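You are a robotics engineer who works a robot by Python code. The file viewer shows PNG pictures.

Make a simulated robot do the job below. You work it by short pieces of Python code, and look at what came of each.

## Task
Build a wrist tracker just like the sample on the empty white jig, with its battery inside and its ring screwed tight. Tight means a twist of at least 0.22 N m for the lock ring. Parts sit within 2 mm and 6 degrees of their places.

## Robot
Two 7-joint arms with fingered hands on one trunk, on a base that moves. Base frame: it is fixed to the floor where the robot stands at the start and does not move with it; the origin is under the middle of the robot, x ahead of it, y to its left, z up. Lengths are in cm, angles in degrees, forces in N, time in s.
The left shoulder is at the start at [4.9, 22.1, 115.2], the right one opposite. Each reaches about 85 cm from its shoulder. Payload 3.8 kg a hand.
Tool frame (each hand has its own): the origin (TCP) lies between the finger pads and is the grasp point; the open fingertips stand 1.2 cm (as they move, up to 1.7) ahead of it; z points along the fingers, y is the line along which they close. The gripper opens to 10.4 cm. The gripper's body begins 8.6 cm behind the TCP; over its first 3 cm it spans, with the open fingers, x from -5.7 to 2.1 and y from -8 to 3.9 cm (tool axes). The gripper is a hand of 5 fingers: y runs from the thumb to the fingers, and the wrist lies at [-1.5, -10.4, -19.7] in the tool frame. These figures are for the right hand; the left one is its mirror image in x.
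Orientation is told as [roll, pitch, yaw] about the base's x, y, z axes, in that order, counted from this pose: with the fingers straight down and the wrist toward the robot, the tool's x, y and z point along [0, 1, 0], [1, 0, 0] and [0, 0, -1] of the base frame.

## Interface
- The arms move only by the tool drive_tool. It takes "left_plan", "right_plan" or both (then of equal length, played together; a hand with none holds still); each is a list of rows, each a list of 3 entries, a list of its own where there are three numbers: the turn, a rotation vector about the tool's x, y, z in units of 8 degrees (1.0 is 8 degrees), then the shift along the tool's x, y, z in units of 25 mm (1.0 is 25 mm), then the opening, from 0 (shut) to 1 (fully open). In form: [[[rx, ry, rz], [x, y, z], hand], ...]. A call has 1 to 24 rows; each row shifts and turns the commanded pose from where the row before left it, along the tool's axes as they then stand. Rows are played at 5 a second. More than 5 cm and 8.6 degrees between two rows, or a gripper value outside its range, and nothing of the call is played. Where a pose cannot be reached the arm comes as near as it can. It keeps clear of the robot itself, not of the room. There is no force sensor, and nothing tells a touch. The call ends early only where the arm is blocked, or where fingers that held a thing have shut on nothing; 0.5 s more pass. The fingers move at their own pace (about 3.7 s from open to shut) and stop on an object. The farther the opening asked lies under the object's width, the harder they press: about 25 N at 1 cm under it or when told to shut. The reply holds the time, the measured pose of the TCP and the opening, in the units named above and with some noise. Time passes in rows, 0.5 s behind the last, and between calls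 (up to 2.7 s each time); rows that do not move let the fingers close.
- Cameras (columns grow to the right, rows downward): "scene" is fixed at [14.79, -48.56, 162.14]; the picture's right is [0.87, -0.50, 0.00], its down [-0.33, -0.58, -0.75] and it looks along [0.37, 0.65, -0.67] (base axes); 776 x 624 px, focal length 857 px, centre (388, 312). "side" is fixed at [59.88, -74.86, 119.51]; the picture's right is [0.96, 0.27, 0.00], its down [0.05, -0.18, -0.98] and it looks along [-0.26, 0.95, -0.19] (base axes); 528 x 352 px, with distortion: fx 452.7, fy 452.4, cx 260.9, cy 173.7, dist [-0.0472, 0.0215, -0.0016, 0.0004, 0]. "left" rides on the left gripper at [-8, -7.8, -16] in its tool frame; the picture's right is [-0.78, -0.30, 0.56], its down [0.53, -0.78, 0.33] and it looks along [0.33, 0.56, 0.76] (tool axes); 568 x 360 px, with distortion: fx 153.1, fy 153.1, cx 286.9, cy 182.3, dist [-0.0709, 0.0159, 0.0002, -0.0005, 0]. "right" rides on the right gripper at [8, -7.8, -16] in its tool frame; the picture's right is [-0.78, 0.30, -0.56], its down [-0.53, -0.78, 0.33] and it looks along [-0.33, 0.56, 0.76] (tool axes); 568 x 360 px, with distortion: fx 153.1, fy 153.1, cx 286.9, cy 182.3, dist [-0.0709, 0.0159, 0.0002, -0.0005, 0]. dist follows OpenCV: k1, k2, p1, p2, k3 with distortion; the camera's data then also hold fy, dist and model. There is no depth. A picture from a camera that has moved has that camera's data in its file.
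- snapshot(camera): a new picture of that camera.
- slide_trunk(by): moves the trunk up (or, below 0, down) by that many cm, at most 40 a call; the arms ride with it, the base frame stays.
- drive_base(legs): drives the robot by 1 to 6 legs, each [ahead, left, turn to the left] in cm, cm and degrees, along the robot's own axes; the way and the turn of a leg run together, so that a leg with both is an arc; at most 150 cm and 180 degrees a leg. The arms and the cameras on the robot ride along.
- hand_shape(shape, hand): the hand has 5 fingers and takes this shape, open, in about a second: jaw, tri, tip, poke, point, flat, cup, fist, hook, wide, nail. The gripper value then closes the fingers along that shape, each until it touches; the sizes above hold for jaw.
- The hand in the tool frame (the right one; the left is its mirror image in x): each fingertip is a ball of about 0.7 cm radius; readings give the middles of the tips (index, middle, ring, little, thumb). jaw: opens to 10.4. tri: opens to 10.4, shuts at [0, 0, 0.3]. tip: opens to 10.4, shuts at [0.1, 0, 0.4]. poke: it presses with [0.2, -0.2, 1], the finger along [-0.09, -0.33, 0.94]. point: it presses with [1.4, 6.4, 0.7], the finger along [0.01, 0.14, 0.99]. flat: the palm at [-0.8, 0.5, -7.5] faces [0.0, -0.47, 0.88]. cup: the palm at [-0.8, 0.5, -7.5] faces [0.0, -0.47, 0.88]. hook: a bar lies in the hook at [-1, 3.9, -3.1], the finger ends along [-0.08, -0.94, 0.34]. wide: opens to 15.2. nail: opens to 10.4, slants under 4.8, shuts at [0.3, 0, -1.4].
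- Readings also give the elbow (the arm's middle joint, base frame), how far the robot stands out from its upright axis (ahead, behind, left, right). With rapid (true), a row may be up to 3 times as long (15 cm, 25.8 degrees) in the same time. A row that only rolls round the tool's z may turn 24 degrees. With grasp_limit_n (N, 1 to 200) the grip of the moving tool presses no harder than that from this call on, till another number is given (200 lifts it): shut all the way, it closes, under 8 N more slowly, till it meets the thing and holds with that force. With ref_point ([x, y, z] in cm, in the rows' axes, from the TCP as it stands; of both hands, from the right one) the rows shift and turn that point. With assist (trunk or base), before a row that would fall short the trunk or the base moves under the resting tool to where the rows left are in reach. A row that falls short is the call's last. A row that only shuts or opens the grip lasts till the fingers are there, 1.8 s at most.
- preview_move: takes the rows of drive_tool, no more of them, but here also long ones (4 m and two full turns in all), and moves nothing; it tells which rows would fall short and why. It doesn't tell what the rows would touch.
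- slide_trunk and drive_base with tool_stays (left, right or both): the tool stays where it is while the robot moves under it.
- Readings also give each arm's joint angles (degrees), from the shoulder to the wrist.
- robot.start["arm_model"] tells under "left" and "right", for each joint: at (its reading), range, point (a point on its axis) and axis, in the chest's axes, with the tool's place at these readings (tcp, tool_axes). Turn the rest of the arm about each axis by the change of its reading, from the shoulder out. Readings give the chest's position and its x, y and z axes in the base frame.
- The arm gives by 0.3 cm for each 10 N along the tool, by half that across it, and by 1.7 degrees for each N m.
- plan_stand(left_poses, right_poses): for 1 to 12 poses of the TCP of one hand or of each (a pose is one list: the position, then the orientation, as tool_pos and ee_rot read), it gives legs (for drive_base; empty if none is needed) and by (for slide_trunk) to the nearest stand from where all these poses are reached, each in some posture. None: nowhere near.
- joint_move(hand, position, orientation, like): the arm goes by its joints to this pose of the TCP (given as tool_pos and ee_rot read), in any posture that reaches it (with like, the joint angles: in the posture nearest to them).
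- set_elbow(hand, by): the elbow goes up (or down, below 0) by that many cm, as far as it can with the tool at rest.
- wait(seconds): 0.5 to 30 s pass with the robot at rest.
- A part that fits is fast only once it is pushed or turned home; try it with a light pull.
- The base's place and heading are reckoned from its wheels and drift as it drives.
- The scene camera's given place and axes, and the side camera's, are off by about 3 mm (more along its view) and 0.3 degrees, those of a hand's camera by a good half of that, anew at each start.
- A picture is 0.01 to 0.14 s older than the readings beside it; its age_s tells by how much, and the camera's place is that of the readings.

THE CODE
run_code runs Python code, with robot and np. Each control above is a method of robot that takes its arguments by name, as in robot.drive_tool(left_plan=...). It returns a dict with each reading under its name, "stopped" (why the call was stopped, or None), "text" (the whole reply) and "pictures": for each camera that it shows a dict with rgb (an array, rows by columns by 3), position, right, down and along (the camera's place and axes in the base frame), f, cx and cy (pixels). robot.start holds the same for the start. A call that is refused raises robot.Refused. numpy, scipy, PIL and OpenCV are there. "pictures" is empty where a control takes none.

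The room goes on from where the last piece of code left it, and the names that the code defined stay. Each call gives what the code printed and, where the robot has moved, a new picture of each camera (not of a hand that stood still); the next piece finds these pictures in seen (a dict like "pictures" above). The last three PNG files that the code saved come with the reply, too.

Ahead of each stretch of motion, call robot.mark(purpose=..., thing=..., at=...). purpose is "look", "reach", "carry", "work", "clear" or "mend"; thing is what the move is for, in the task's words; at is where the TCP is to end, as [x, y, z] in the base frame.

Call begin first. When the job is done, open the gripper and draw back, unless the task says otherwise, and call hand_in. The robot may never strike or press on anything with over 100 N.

Request:
begin()

```text
The code runs in /workdir/runs/start0.
time_s: 0.0
left_tool_pos: [49.66, 19.18, 120.53]
left_ee_rot: [0.1, 0.1, 0.0]
left_gripper_width: 10.35
left_shape: jaw
left_fingertips: [[-0.64, 5.8, 0.28], [1.13, 5.89, 0.38], [2.81, 6.03, -0.03], [4.38, 5.63, -1.91], [0.04, -5.89, 0.28]]
left_joint angles: [94.5, 41.9, -40.4, 105.3, 65.0, -114.7, 44.9]
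left_elbow: [28.05, 40.27, 116.27]
right_tool_pos: [49.96, -26.02, 118.88]
right_ee_rot: [0.0, 0.0, 0.1]
right_gripper_width: 10.34
right_shape: jaw
right_fingertips: [[0.55, 5.79, 0.35], [-1.06, 5.85, 0.46], [-2.73, 5.88, 0.03], [-4.32, 5.73, -1.91], [0.01, -5.88, 0.17]]
right_joint angles: [90.5, 53.5, -38.6, 106.2, -111.0, 108.6, -142.3]
right_elbow: [23.93, -44.33, 115.02]
trunk travel left (down, up): [-23.0, 22.6]
robot x, y, heading: [0.24, 0.07, -0.0]
stands out: [57.5, 31.6, 48.2, 52.5]
chest position: [0.87, 0.06, 115.77]
chest axes: [[0.9908, 0.0, -0.1351], [0.0, 1.0, 0.0], [0.1351, 0.0, 0.9908]]
at 0 s; pictures: scene, right, left, side
```

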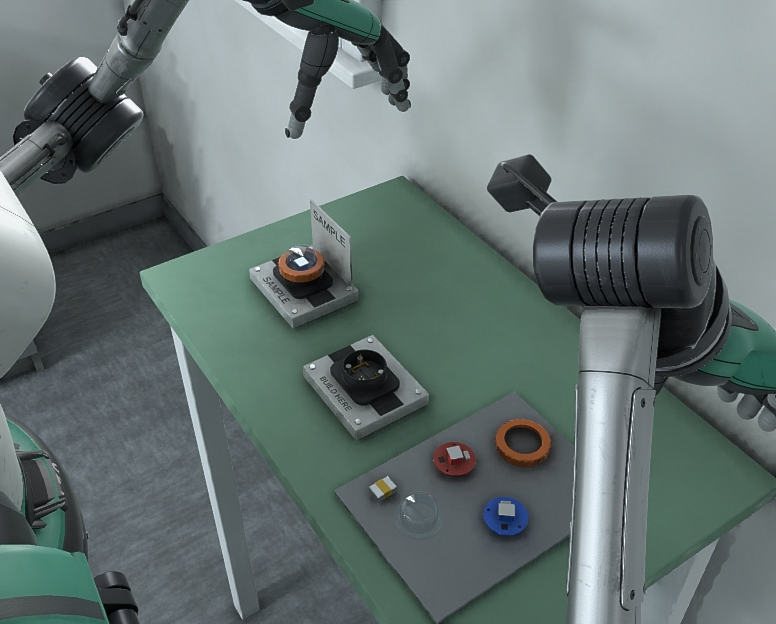

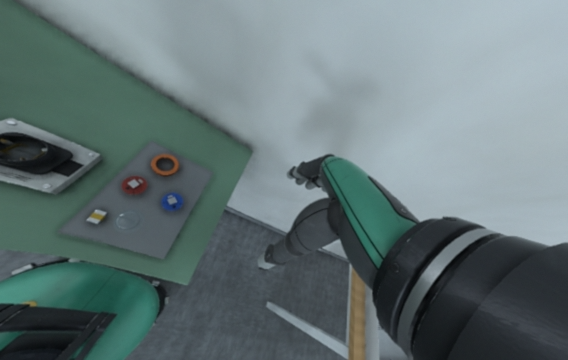

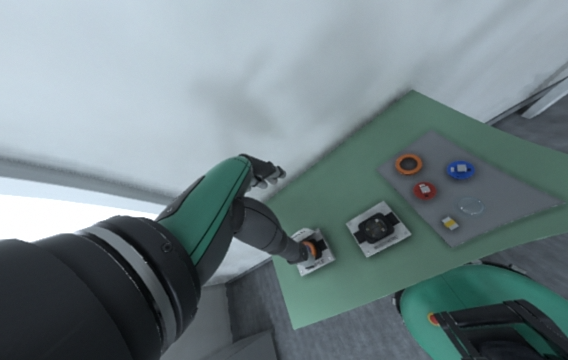

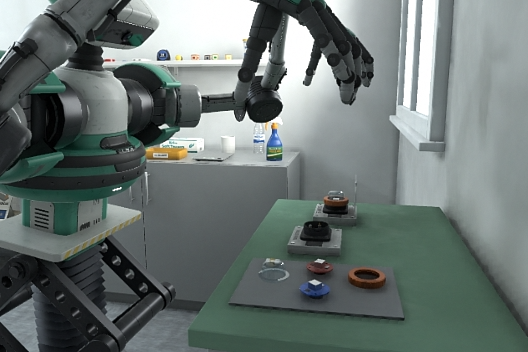

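```python
from PIL import Image
import cv2
print(robot.start.keys())
P=robot.start['pictures']
for k,v in P.items():
    print(k,{a:(b if a!='rgb' else b.shape) for a,b in v.items()})
def crop(pic,box,s,name,interp=cv2.INTER_CUBIC):
    im=pic['rgb'] if isinstance(pic,dict) else pic
    x0,y0,x1,y1=box
    c=cv2.resize(im[y0:y1,x0:x1],None,fx=s,fy=s,interpolation=interp)
    Image.fromarray(np.clip(c,0,255).astype(np.uint8)).save(name)
crop(P['scene'],(240,195,370,335),8,'a.png')
crop(P['scene'],(295,325,435,445),8,'b.png')
crop(P['scene'],(355,405,565,555),6,'c.png')
print(robot.start['arm_model'])
print([m for m in dir(robot) if not m.startswith('_')])
```

```text
dict_keys(['stopped', 'text', 'time_s', 'left_tool_pos', 'left_ee_rot', 'left_gripper_width', 'left_shape', 'left_fingertips', 'left_joint angles', 'left_elbow', 'right_tool_pos', 'right_ee_rot', 'right_gripper_width', 'right_shape', 'right_fingertips', 'right_joint angles', 'right_elbow', 'trunk travel left (down, up)', 'robot x, y, heading', 'stands out', 'chest position', 'chest axes', 'pictures', 'arm_model'])
scene {'position': array([ 14.79, -48.56, 162.14]), 'right': array([ 0.8682, -0.4962,  0.    ]), 'down': array([-0.3306, -0.5784, -0.7458]), 'along': array([ 0.3701,  0.6475, -0.6662]), 'f': 857.2, 'cx': 388.0, 'cy': 312.0, 'age_s': 0.102, 'rgb': (624, 776, 3)}
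right {'position': array([ 42.16, -17.99, 134.91]), 'right': array([ 0.2969, -0.7758,  0.5568]), 'down': array([-0.7777, -0.5348, -0.3305]), 'along': array([ 0.5541, -0.3349, -0.7621]), 'f': 153.1, 'cx': 286.9, 'cy': 182.3, 'fy': 153.1, 'dist': array([-0.0709,  0.0159,  0.0002, -0.0005,  0.    ]), 'model': 'radial', 'age_s': 0.044, 'rgb': (360, 568, 3)}
left {'position': array([ 41.68,  11.06, 136.67]), 'right': array([-0.2955, -0.7761, -0.5571]), 'down': array([-0.7775,  0.5342, -0.3317]), 'along': array([ 0.5551,  0.3351, -0.7613]), 'f': 153.1, 'cx': 286.9, 'cy': 182.3, 'fy': 153.1, 'dist': array([-0.0709,  0.0159,  0.0002, -0.0005,  0.    ]), 'model': 'radial', 'age_s': 0.032, 'rgb': (360, 568, 3)}
side {'position': array([ 59.88, -74.86, 119.51]), 'right': array([0.964 , 0.2658, 0.    ]), 'down': array([ 0.0505, -0.183 , -0.9818]), 'along': array([-0.261 ,  0.9465, -0.1899]), 'f': 452.7, 'cx': 260.9, 'cy': 173.7, 'fy': 452.4, 'dist': array([-0.0472,  0.0215, -0.0016,  0.0004,  0.    ]), 'model': 'radial', 'age_s': 0.041, 'rgb': (352, 528, 3)}
{'left': {'at': [94.5, 41.86, -40.37, 105.27, 64.95, -114.73, 44.92], 'range': [[-66.0, 170.0], [-23.0, 147.0], [-147.0, 147.0], [2.0, 144.0], [-164.0, 164.0], [-115.0, 115.0], [-172.0, 172.0]], 'point': [[3.97, 15.21, 0.02], [3.97, 22.11, 0.02], [10.47, 27.96, 0.54], [26.74, 40.17, 4.08], [30.86, 34.97, 12.74], [34.48, 20.67, 29.47], [38.35, 20.67, 25.56]], 'axis': [[0.0, -1.0, 0.0], [-0.0787, 0.0, 0.9969], [-0.7425, -0.6673, -0.0586], [0.5578, -0.5674, -0.6057], [-0.1623, 0.6411, -0.7501], [-0.5012, -0.7084, -0.497], [-0.7041, 0.0, 0.7101]], 'slides': [False, False, False, False, False, False, False], 'tcp': [47.49, 19.17, 11.33], 'tool_axes': [[-0.0003, 1.0, -0.0003], [0.9909, 0.0003, 0.1349], [0.1349, -0.0002, -0.9909]]}, 'right':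 {'at': [90.53, 53.54, -38.57, 106.18, -110.97, 108.55, -142.3], 'range': [[-66.0, 170.0], [-23.0, 147.0], [-147.0, 147.0], [2.0, 144.0], [-164.0, 164.0], [-115.0, 115.0], [-172.0, 172.0]], 'point': [[3.97, -15.21, 0.02], [3.97, -22.11, 0.02], [9.17, -29.15, 0.07], [22.78, -44.5, 2.51], [28.11, -40.39, 11.09], [35.0, -27.46, 27.9], [38.88, -27.46, 24.0]], 'axis': [[0.0, -1.0, 0.0], [0.0095, 0.0, -1.0], [0.5942, -0.8043, 0.0056], [-0.6348, -0.4646, 0.6174], [0.3089, 0.5799, 0.7539], [-0.4342, 0.7912, -0.4307], [0.704, -0.0003, -0.7102]], 'slides': [False, False, False, False, False, False, False], 'tcp': [48.01, -25.97, 9.77], 'tool_axes': [[0.0001, 1.0, -0.0002], [0.9909, -0.0001, 0.1348], [0.1348, -0.0003, -0.9909]]}}
['Refused', 'start']
at 0 s; pictures: a.png, b.png, c.png
```

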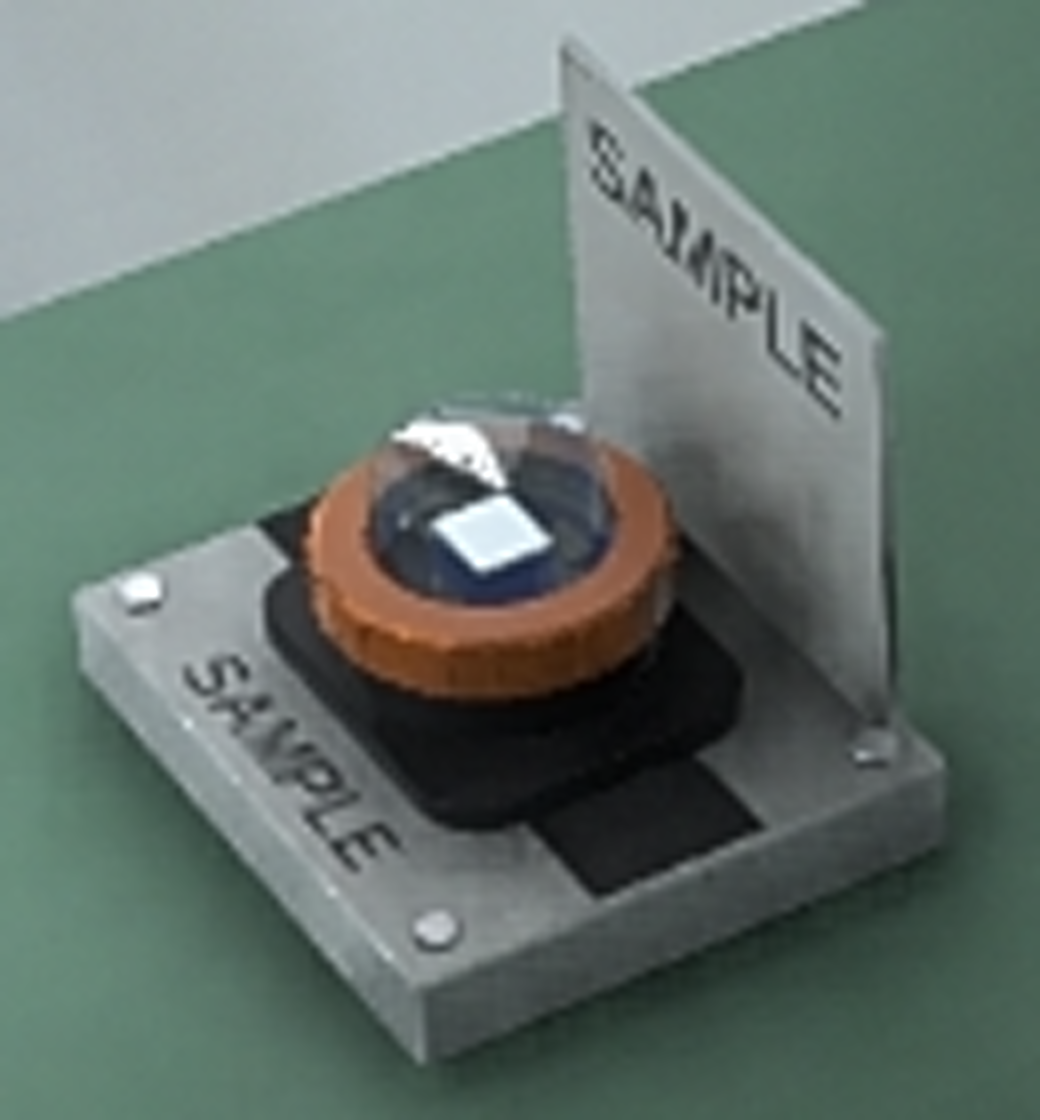

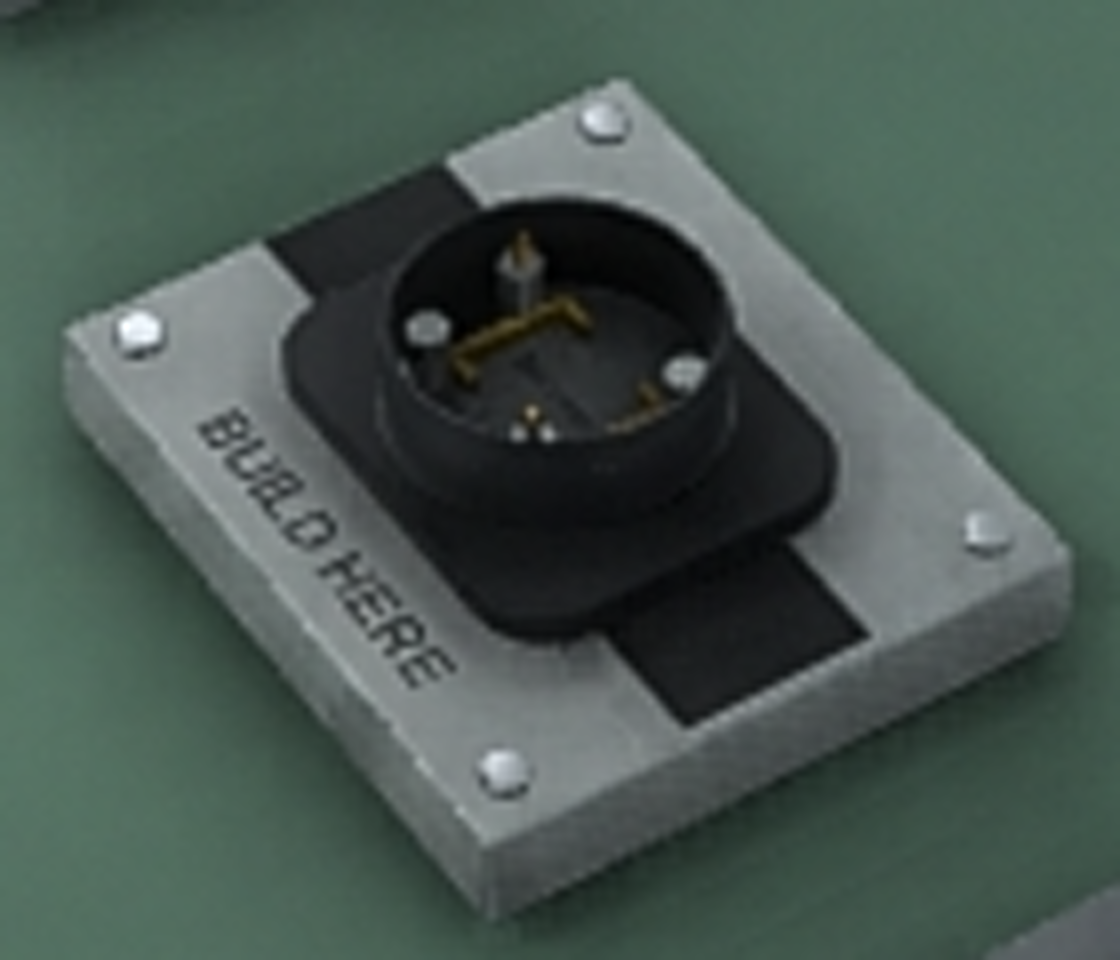

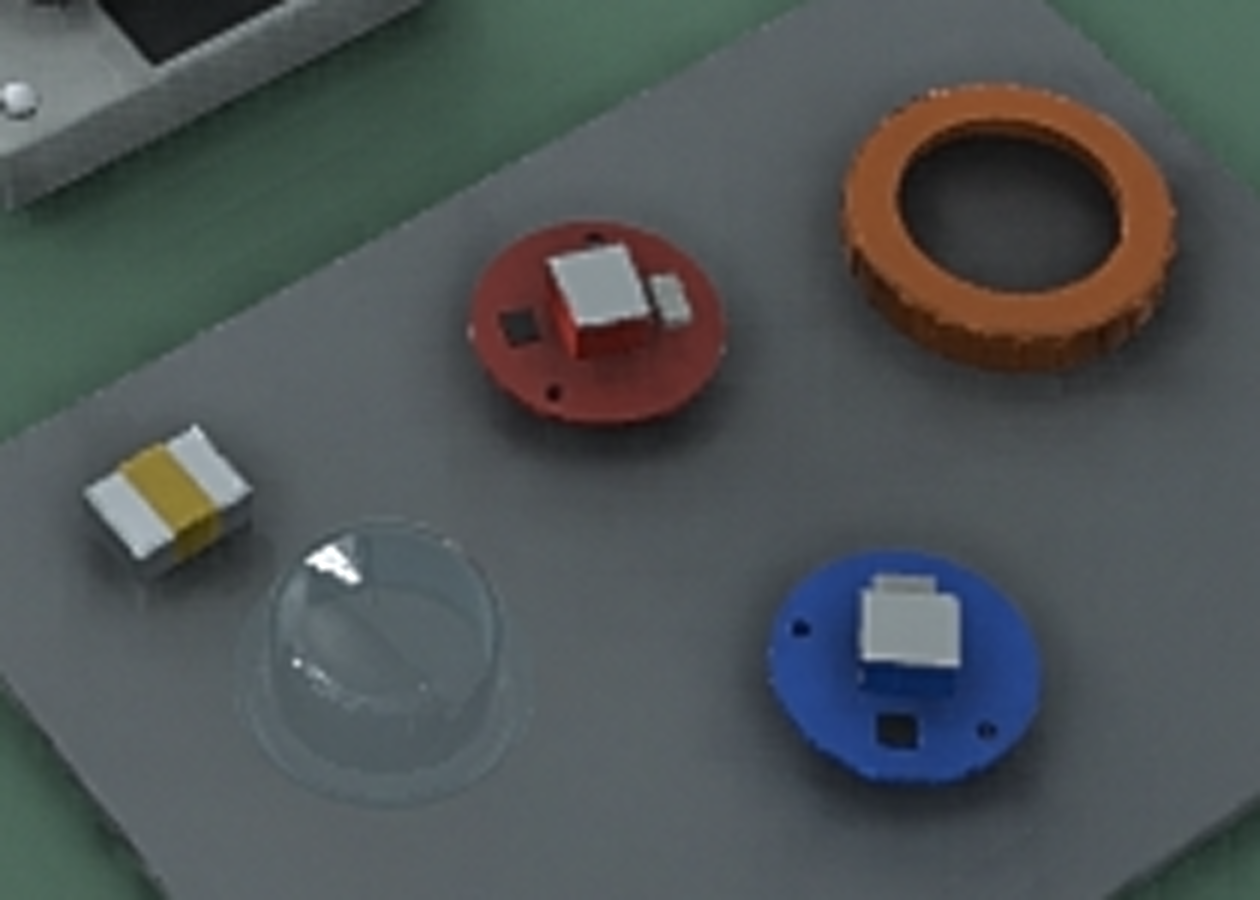

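```python
def avg(cam,n=8):
    ims=[];
    for i in range(n):
        r=robot.snapshot(camera=cam); p=r['pictures'][cam]; ims.append(p['rgb'].astype(np.float32))
    q=dict(p); q['rgb']=np.mean(ims,0); q['all']=ims
    return q
S0=avg('scene',12); D0=avg('side',12); L0=avg('left',8); R0=avg('right',8)
print(np.std(S0['all'],0).mean(), np.std(D0['all'],0).mean())
def gam(im,g=0.6): return 255*(np.clip(im,0,255)/255)**g
crop(gam(S0['rgb']),(325,335,405,410),14,'a.png')
crop(gam(S0['rgb']),(270,235,340,305),14,'b.png')
crop(gam(D0['rgb'],0.8),(240,165,400,310),8,'c.png')
```

```text
0.71616215 0.73512036
at 0 s; pictures: a.png, b.png, c.png
```

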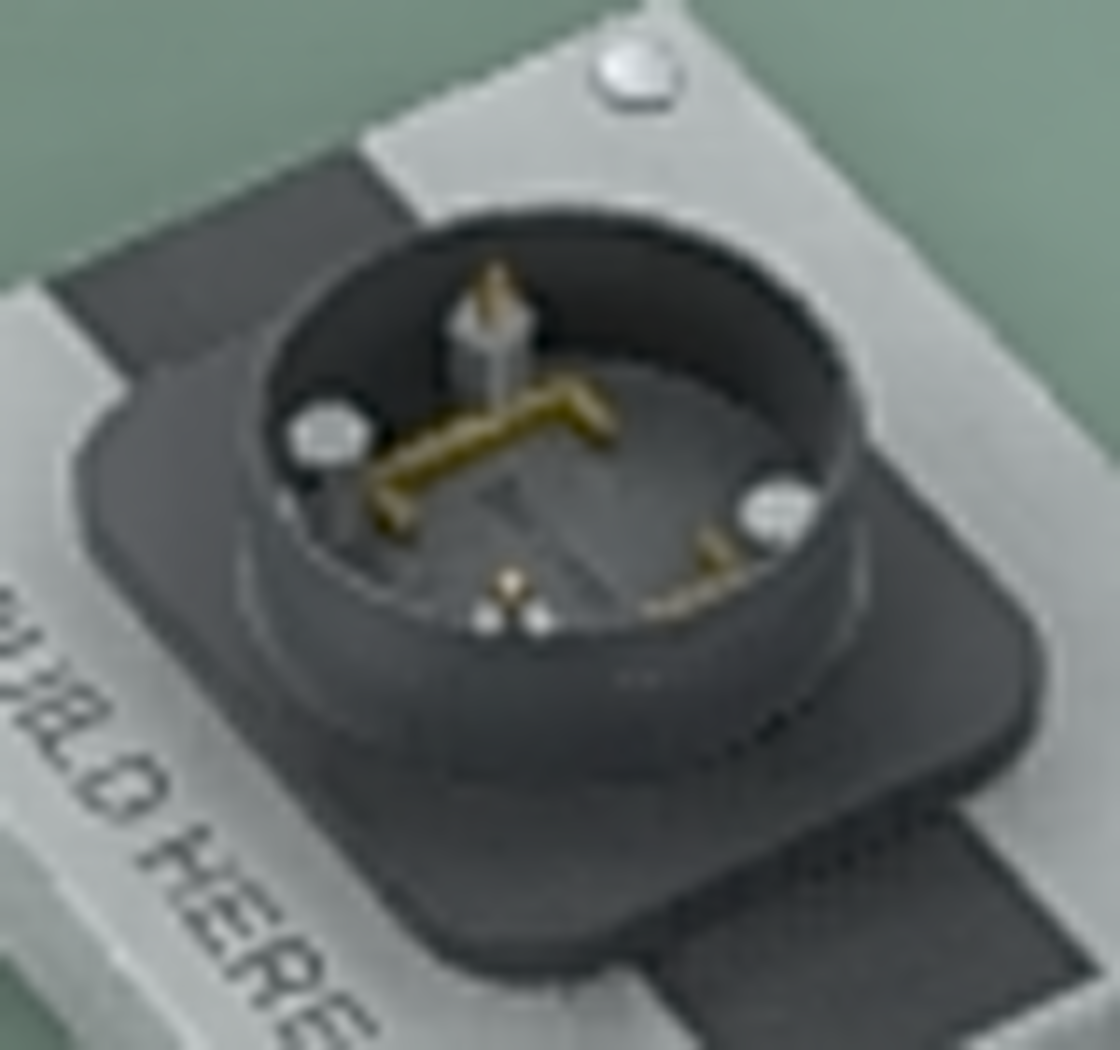

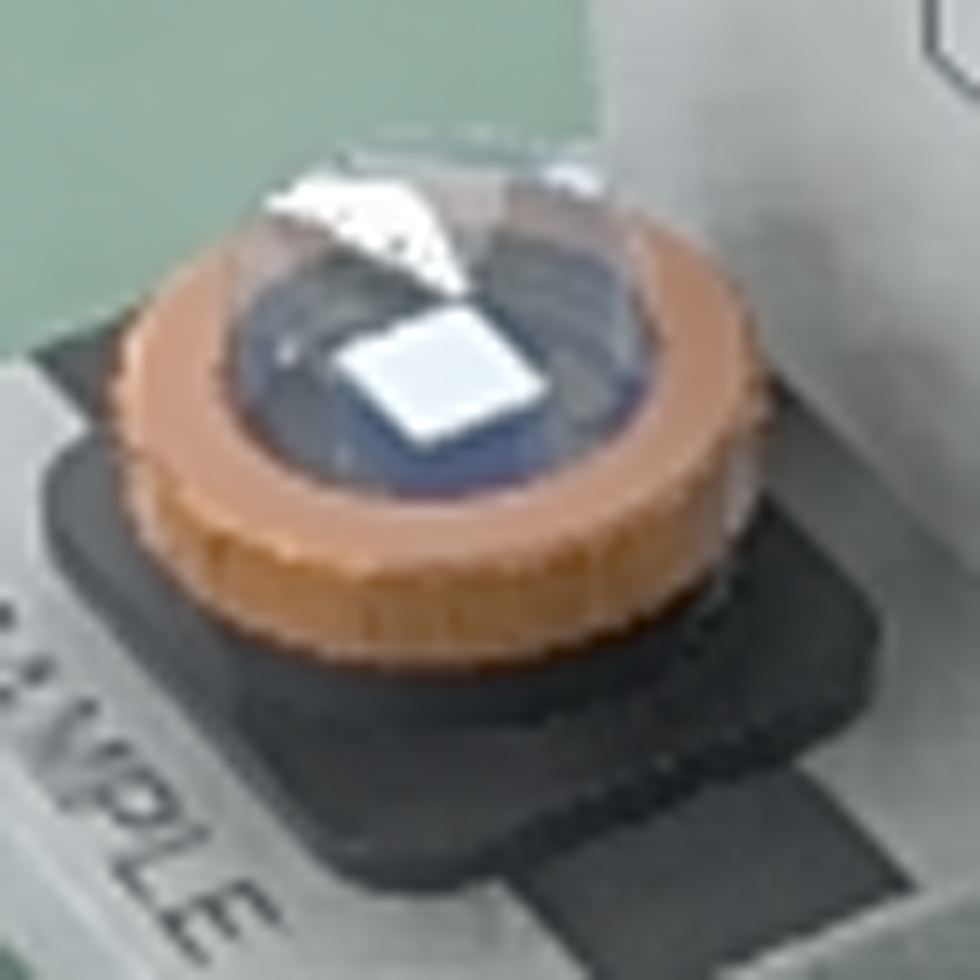

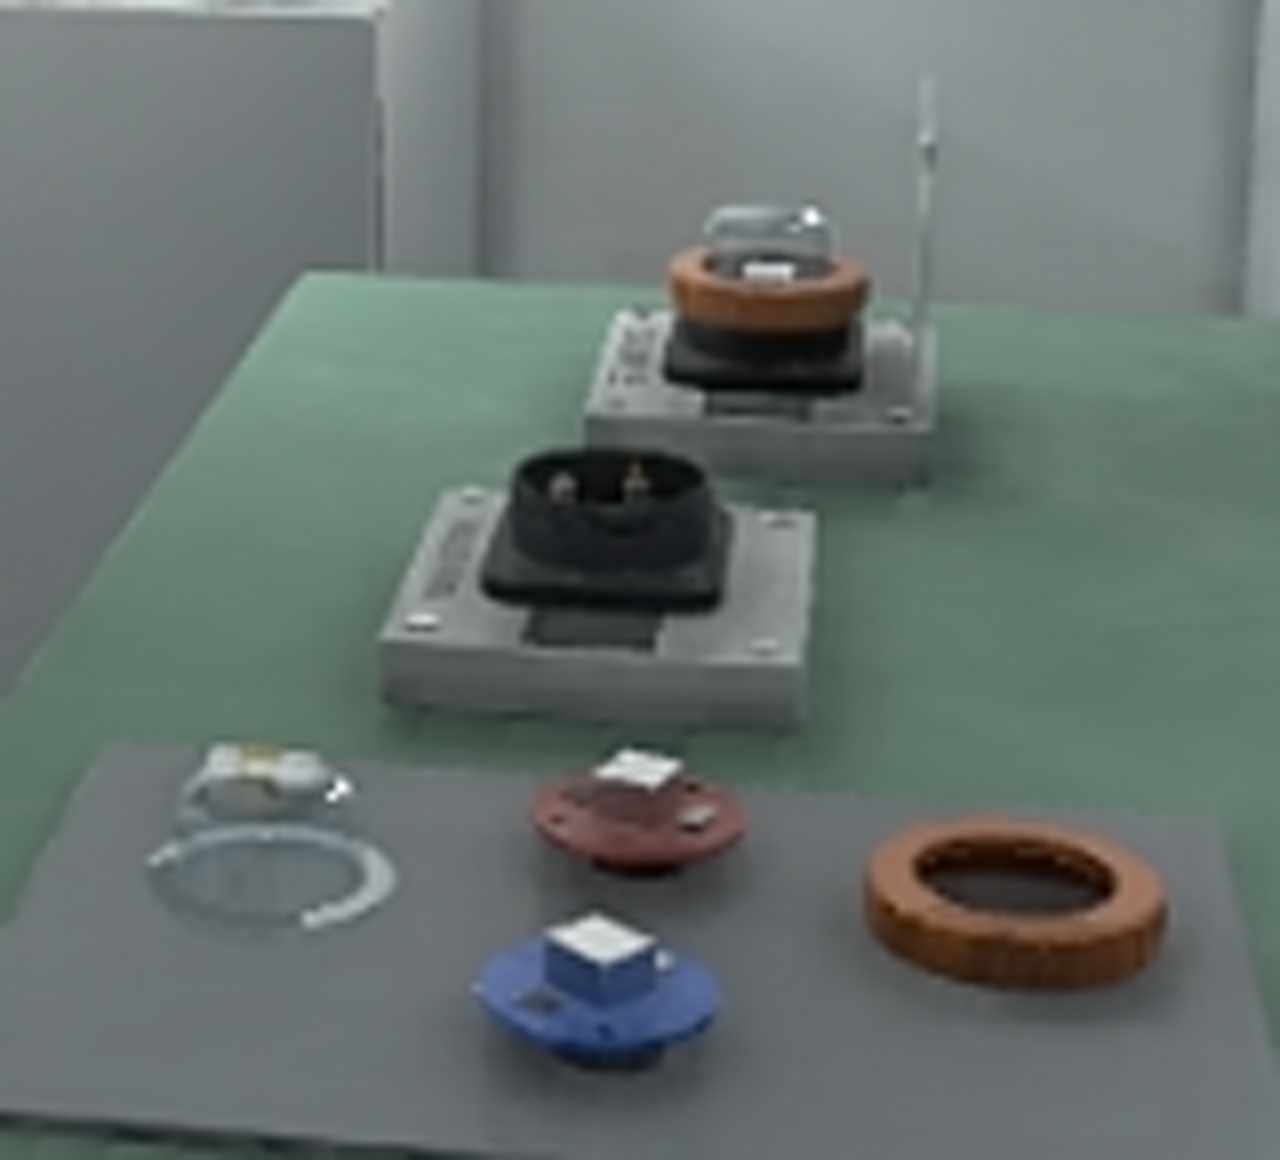

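```python
def Kd(p):
    K=np.array([[p['f'],0,p['cx']],[0,p.get('fy',p['f']),p['cy']],[0,0,1.]])
    return K,np.array(p.get('dist',np.zeros(5)),float)
def Rc(p):
    M=np.array([p['right'],p['down'],p['along']],float)
    u,s,vt=np.linalg.svd(M); return u@vt
def proj(p,X):
    X=np.atleast_2d(np.array(X,float)); K,d=Kd(p)
    Xc=(X-p['position'])@Rc(p).T
    x=Xc[:,0]/Xc[:,2]; y=Xc[:,1]/Xc[:,2]; r2=x*x+y*y
    k=1+d[0]*r2+d[1]*r2**2+d[4]*r2**3
    xd=x*k+2*d[2]*x*y+d[3]*(r2+2*x*x); yd=y*k+d[2]*(r2+2*y*y)+2*d[3]*x*y
    return np.stack([K[0,0]*xd+K[0,2],K[1,1]*yd+K[1,2]],1)
def ray(p,uv):
    K,d=Kd(p)
    n=cv2.undistortPointsIter(np.array(uv,float).reshape(-1,1,2),K,d,None,None,(3,100,1e-10)).reshape(-1,2)
    v=np.c_[n,np.ones(len(n))]@Rc(p)
    return v/np.linalg.norm(v,axis=1)[:,None]
def onz(p,uv,z):
    v=ray(p,uv); t=(z-p['position'][2])/v[:,2]
    return p['position']+v*t[:,None]
def tri(obs):
    A=np.zeros((3,3));b=np.zeros(3)
    for p,uv in obs:
        v=ray(p,uv)[0]; M=np.eye(3)-np.outer(v,v); A+=M;b+=M@p['position']
    X=np.linalg.solve(A,b)
    return X,[np.round(proj(p,X)[0]-uv,1) for p,uv in obs]
np.set_printoptions(precision=2,suppress=True,linewidth=150)
sc=np.array([(140,330),(603,118),(988,530),(505,770)])/8+[295,325]
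sd=np.array([(472,495),(780,518),(765,643),(420,622)])/8+[240,165]
for a,b in zip(sc,sd): print(tri([(S0,a),(D0,b)]))
print('blue top',tri([(S0,np.array([911,627])/6+[355,405]),(D0,np.array([600,938])/8+[240,165])]))
print('red top',tri([(S0,np.array([600,285])/6+[355,405]),(D0,np.array([640,768])/8+[240,165])]))
print('ring top',tri([(S0,np.array([1010,208])/6+[355,405]),(D0,np.array([1016,875])/8+[240,165])]))
crop(gam(L0['rgb'],.8),(280,130,510,290),6,'a.png')
crop(gam(R0['rgb'],.7),(0,105,220,270),6,'b.png')
```

```text
(array([42.7 , 18.28, 89.4 ]), [array([ 0.5, -0.8]), array([-0.4,  0.3])])
(array([50.97, 19.01, 89.22]), [array([ 0.4, -0.7]), array([-0.4,  0.3])])
(array([51.64,  8.64, 89.35]), [array([ 0.7, -1.2]), array([-0.7,  0.5])])
(array([43.35,  8.03, 89.36]), [array([ 0.4, -0.8]), array([-0.4,  0.3])])
blue top (array([ 50.59, -10.11,  89.89]), [array([ 0.4, -0.7]), array([-0.4,  0.3])])
red top (array([50.07, -1.39, 89.91]), [array([ 0.5, -1. ]), array([-0.6,  0.4])])
ring top (array([58.08, -2.98, 88.97]), [array([ 0.8, -1.3]), array([-0.8,  0.6])])
at 0 s; pictures: a.png, b.png
```

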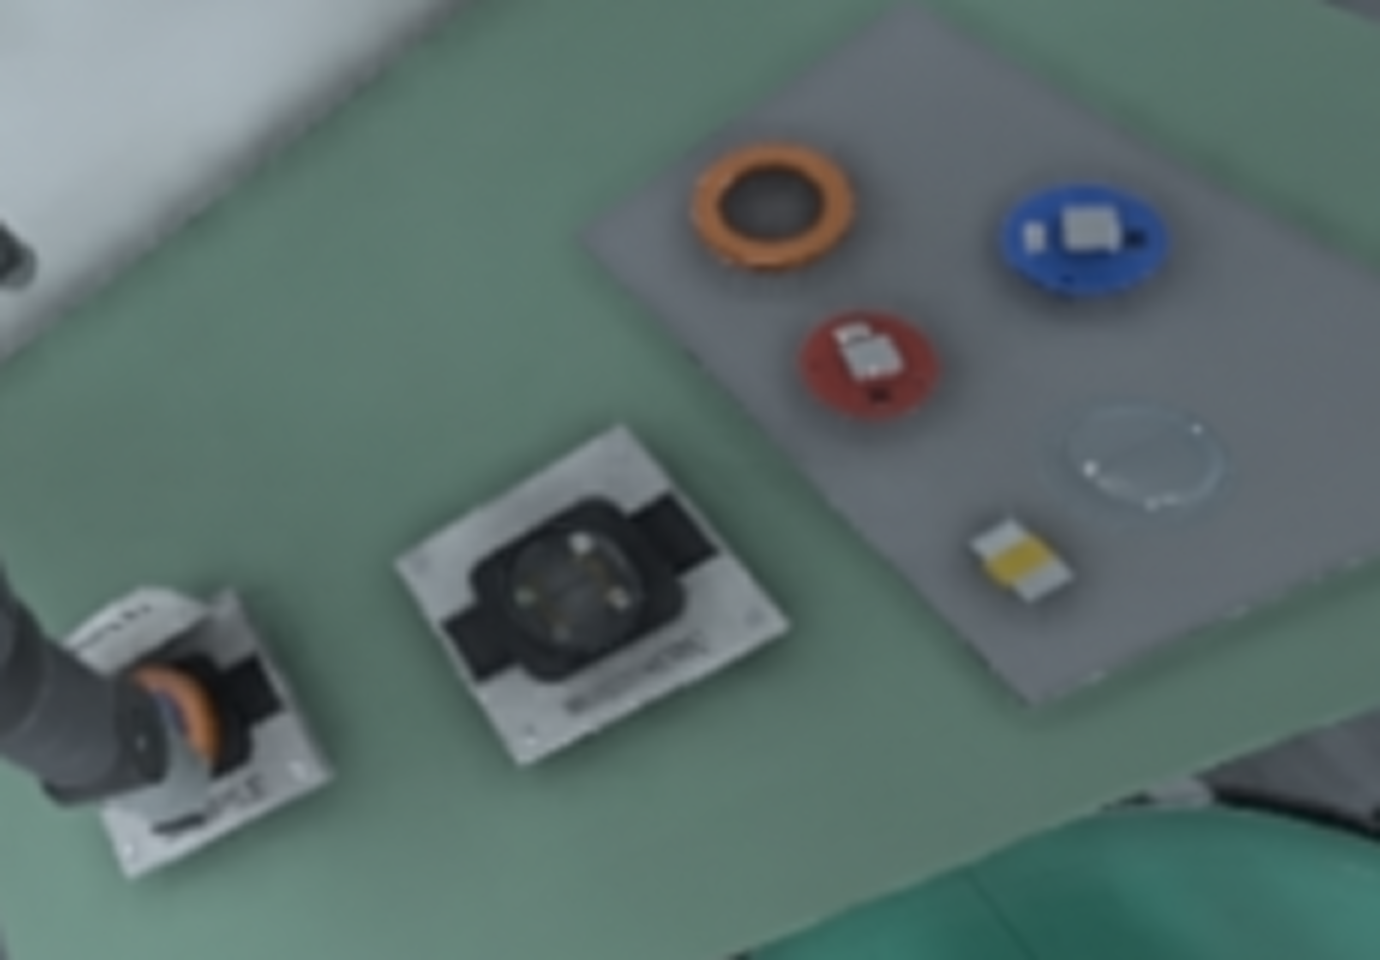

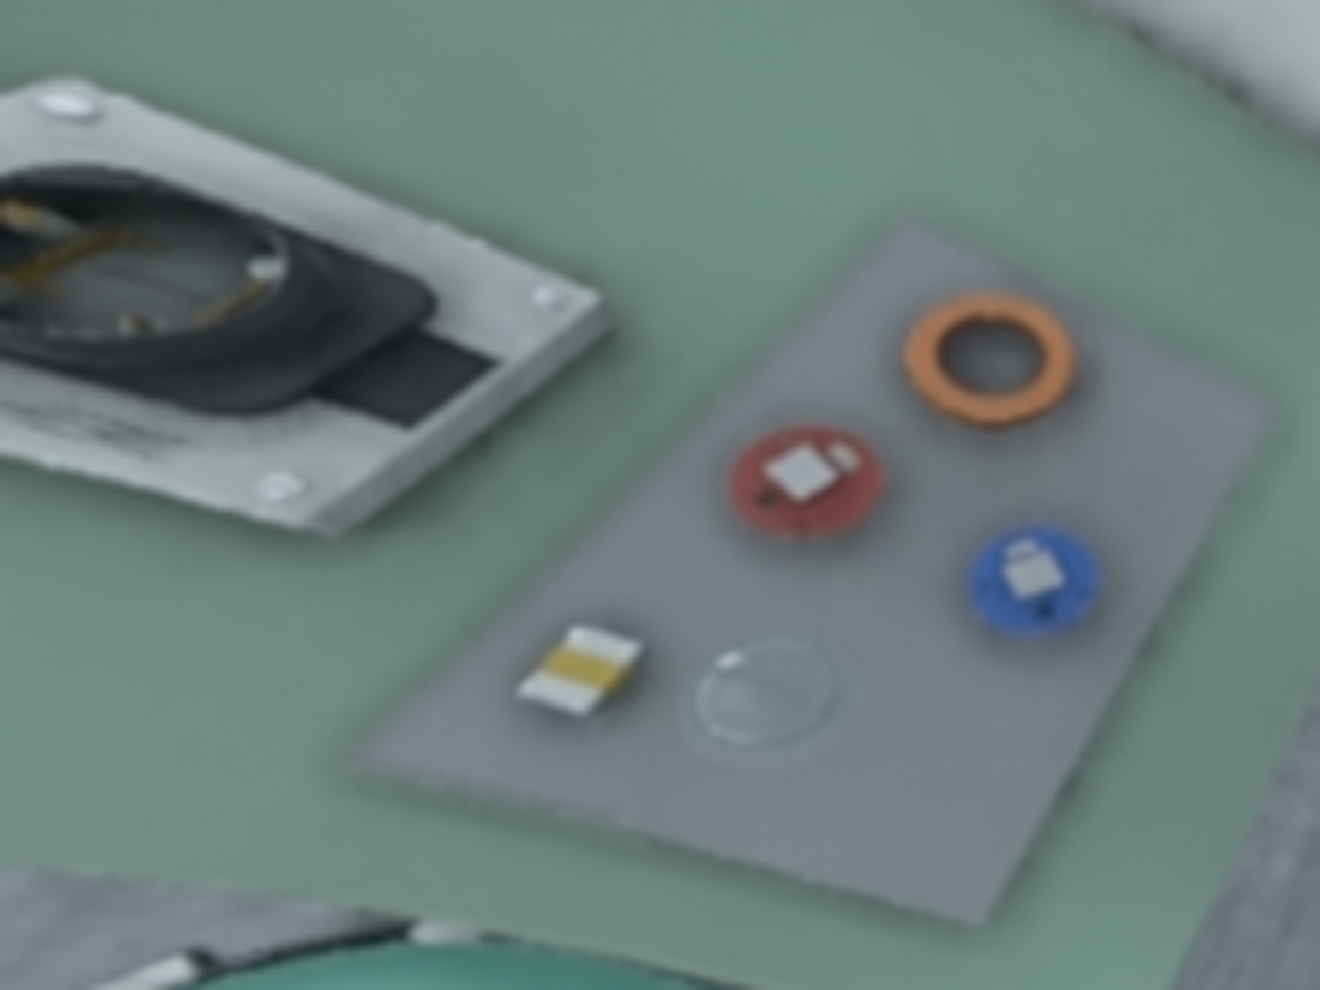

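```python
def zoom(pic,box,s,name,g=0.8,pts=None,lines=None,step=10,lo=None,hi=None):
    im=pic['rgb'].astype(np.float32) if isinstance(pic,dict) else pic.astype(np.float32)
    x0,y0,x1,y1=[int(round(v)) for v in box]
    x0=max(x0,0);y0=max(y0,0);x1=min(x1,im.shape[1]);y1=min(y1,im.shape[0])
    im=im[y0:y1,x0:x1]
    if lo is not None: im=(im-lo)/(hi-lo)*255
    c=cv2.resize(gam(im,g).astype(np.float32),None,fx=s,fy=s,interpolation=cv2.INTER_CUBIC)
    c=np.ascontiguousarray(np.clip(c,0,255).astype(np.uint8))
    for x in range((x0//step+1)*step,x1,step):
        cv2.line(c,(int((x-x0)*s),0),(int((x-x0)*s),8),(255,255,0),1); cv2.putText(c,str(x),(int((x-x0)*s)-12,20),0,0.4,(255,255,0),1)
    for y in range((y0//step+1)*step,y1,step):
        cv2.line(c,(0,int((y-y0)*s)),(8,int((y-y0)*s)),(255,255,0),1); cv2.putText(c,str(y),(10,int((y-y0)*s)+4),0,0.4,(255,255,0),1)
    T=lambda q:((np.array(q)-[x0,y0])*s-0.5)
    if lines is not None:
        cols=[(255,0,0),(0,255,255),(255,0,255),(0,255,0),(255,255,0)]
        for i,l in enumerate(lines):
            cv2.polylines(c,[np.round(T(l)*16).astype(np.int32)],False,cols[i%5],1,cv2.LINE_AA,4)
    if pts is not None:
        for q in pts:
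            cv2.drawMarker(c,tuple(int(v) for v in np.round(T(q))),(255,0,0),cv2.MARKER_CROSS,9,1)
    if name: Image.fromarray(c).save(name)
    return c
zoom(S0,(360,465,450,545),13,'a.png',lo=20,hi=180,g=1)
zoom(S0,(475,485,535,545),18,'b.png')
zoom(D0,(250,245,340,305),14,'c.png')
```

```text
at 0 s; pictures: a.png, b.png, c.png
```

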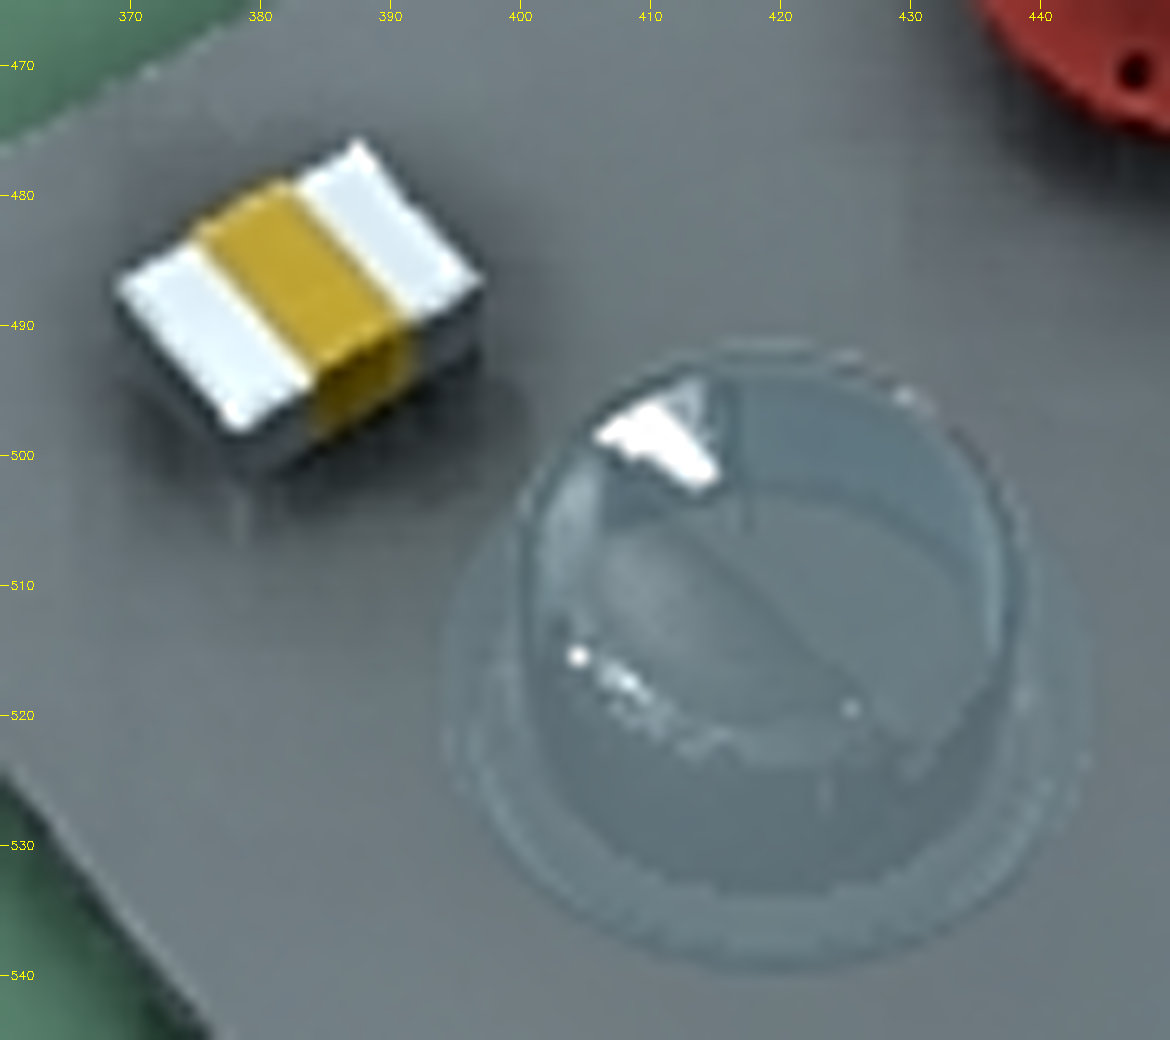

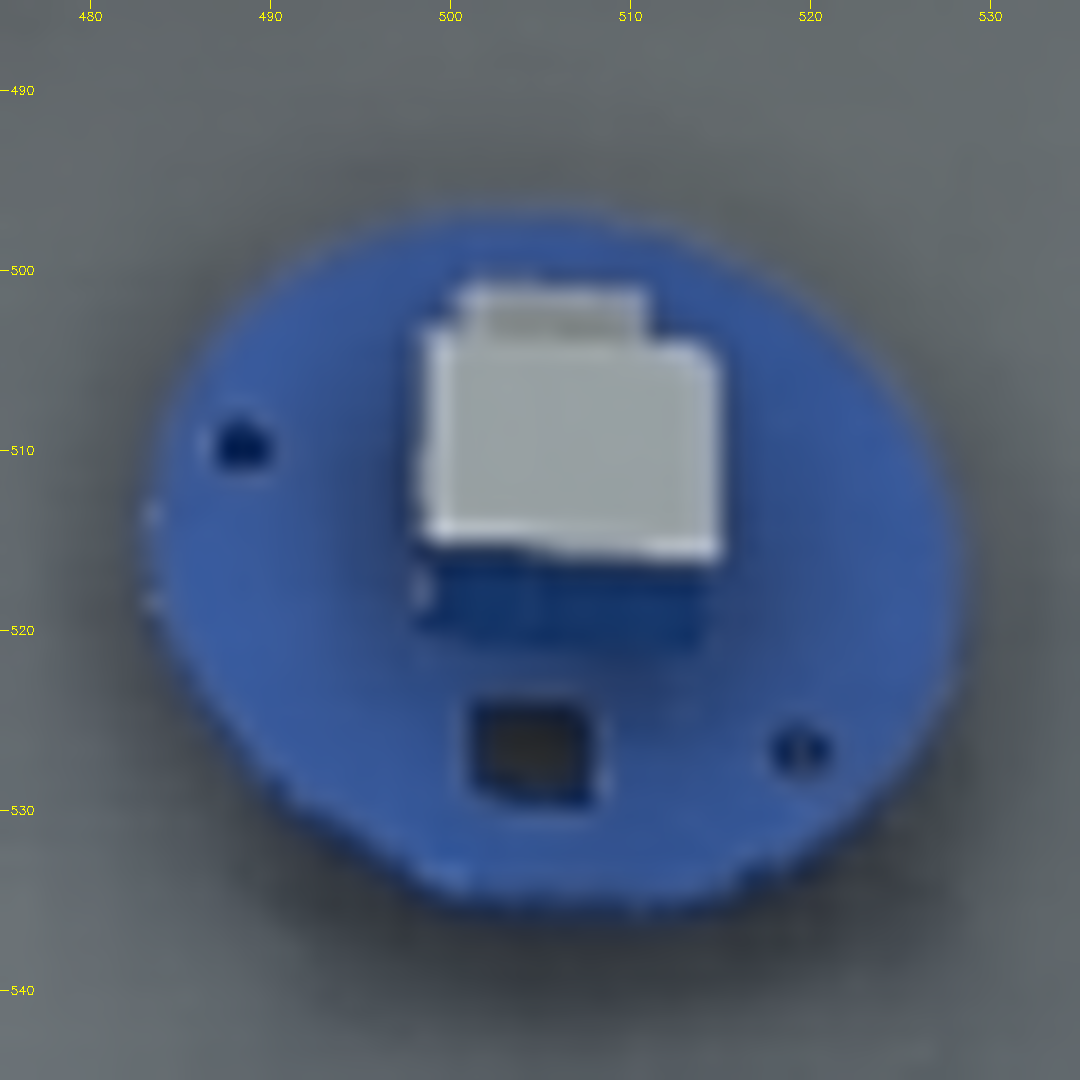

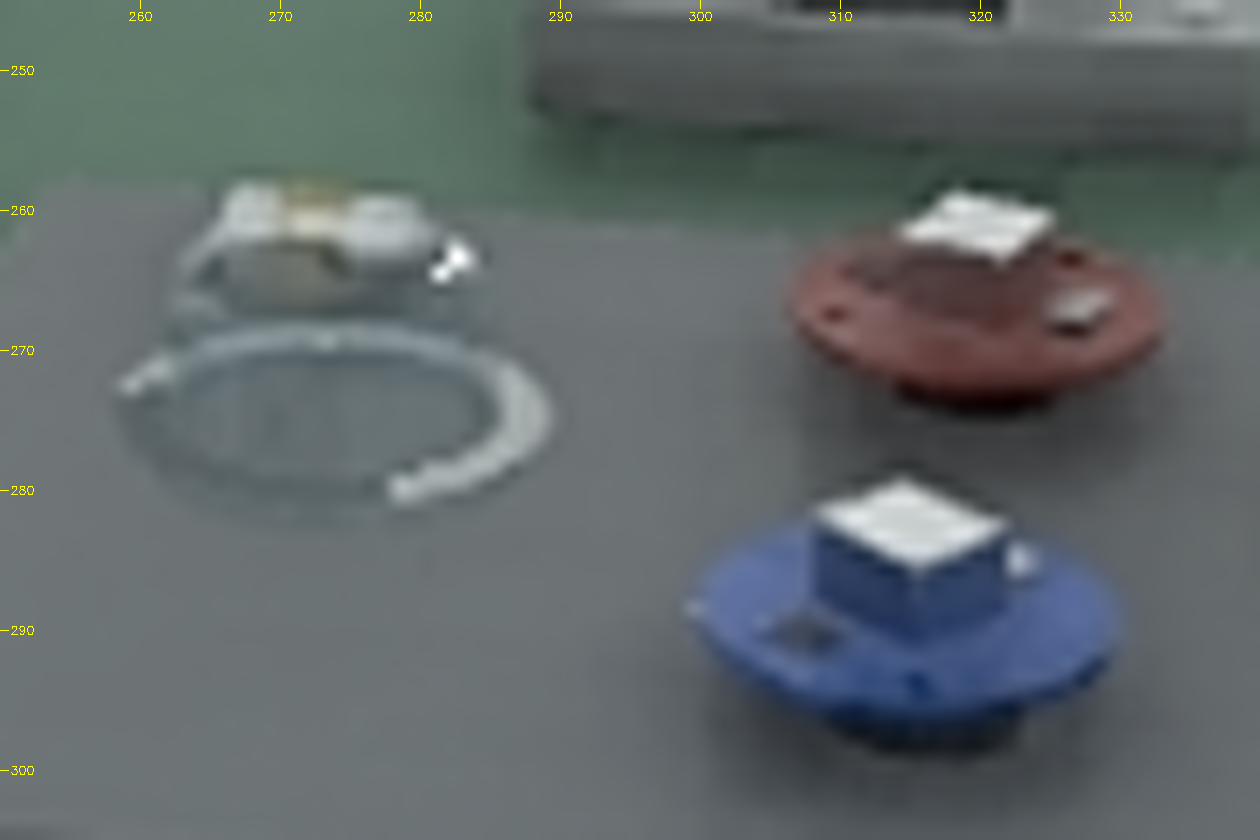

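```python
zoom(S0,(298,328,434,444),9,'a.png')
zoom(D0,(280,185,365,262),14,'b.png',g=0.6)
zoom(S0,(244,235,364,333),10,'c.png')
```

```text
at 0 s; pictures: a.png, b.png, c.png
```

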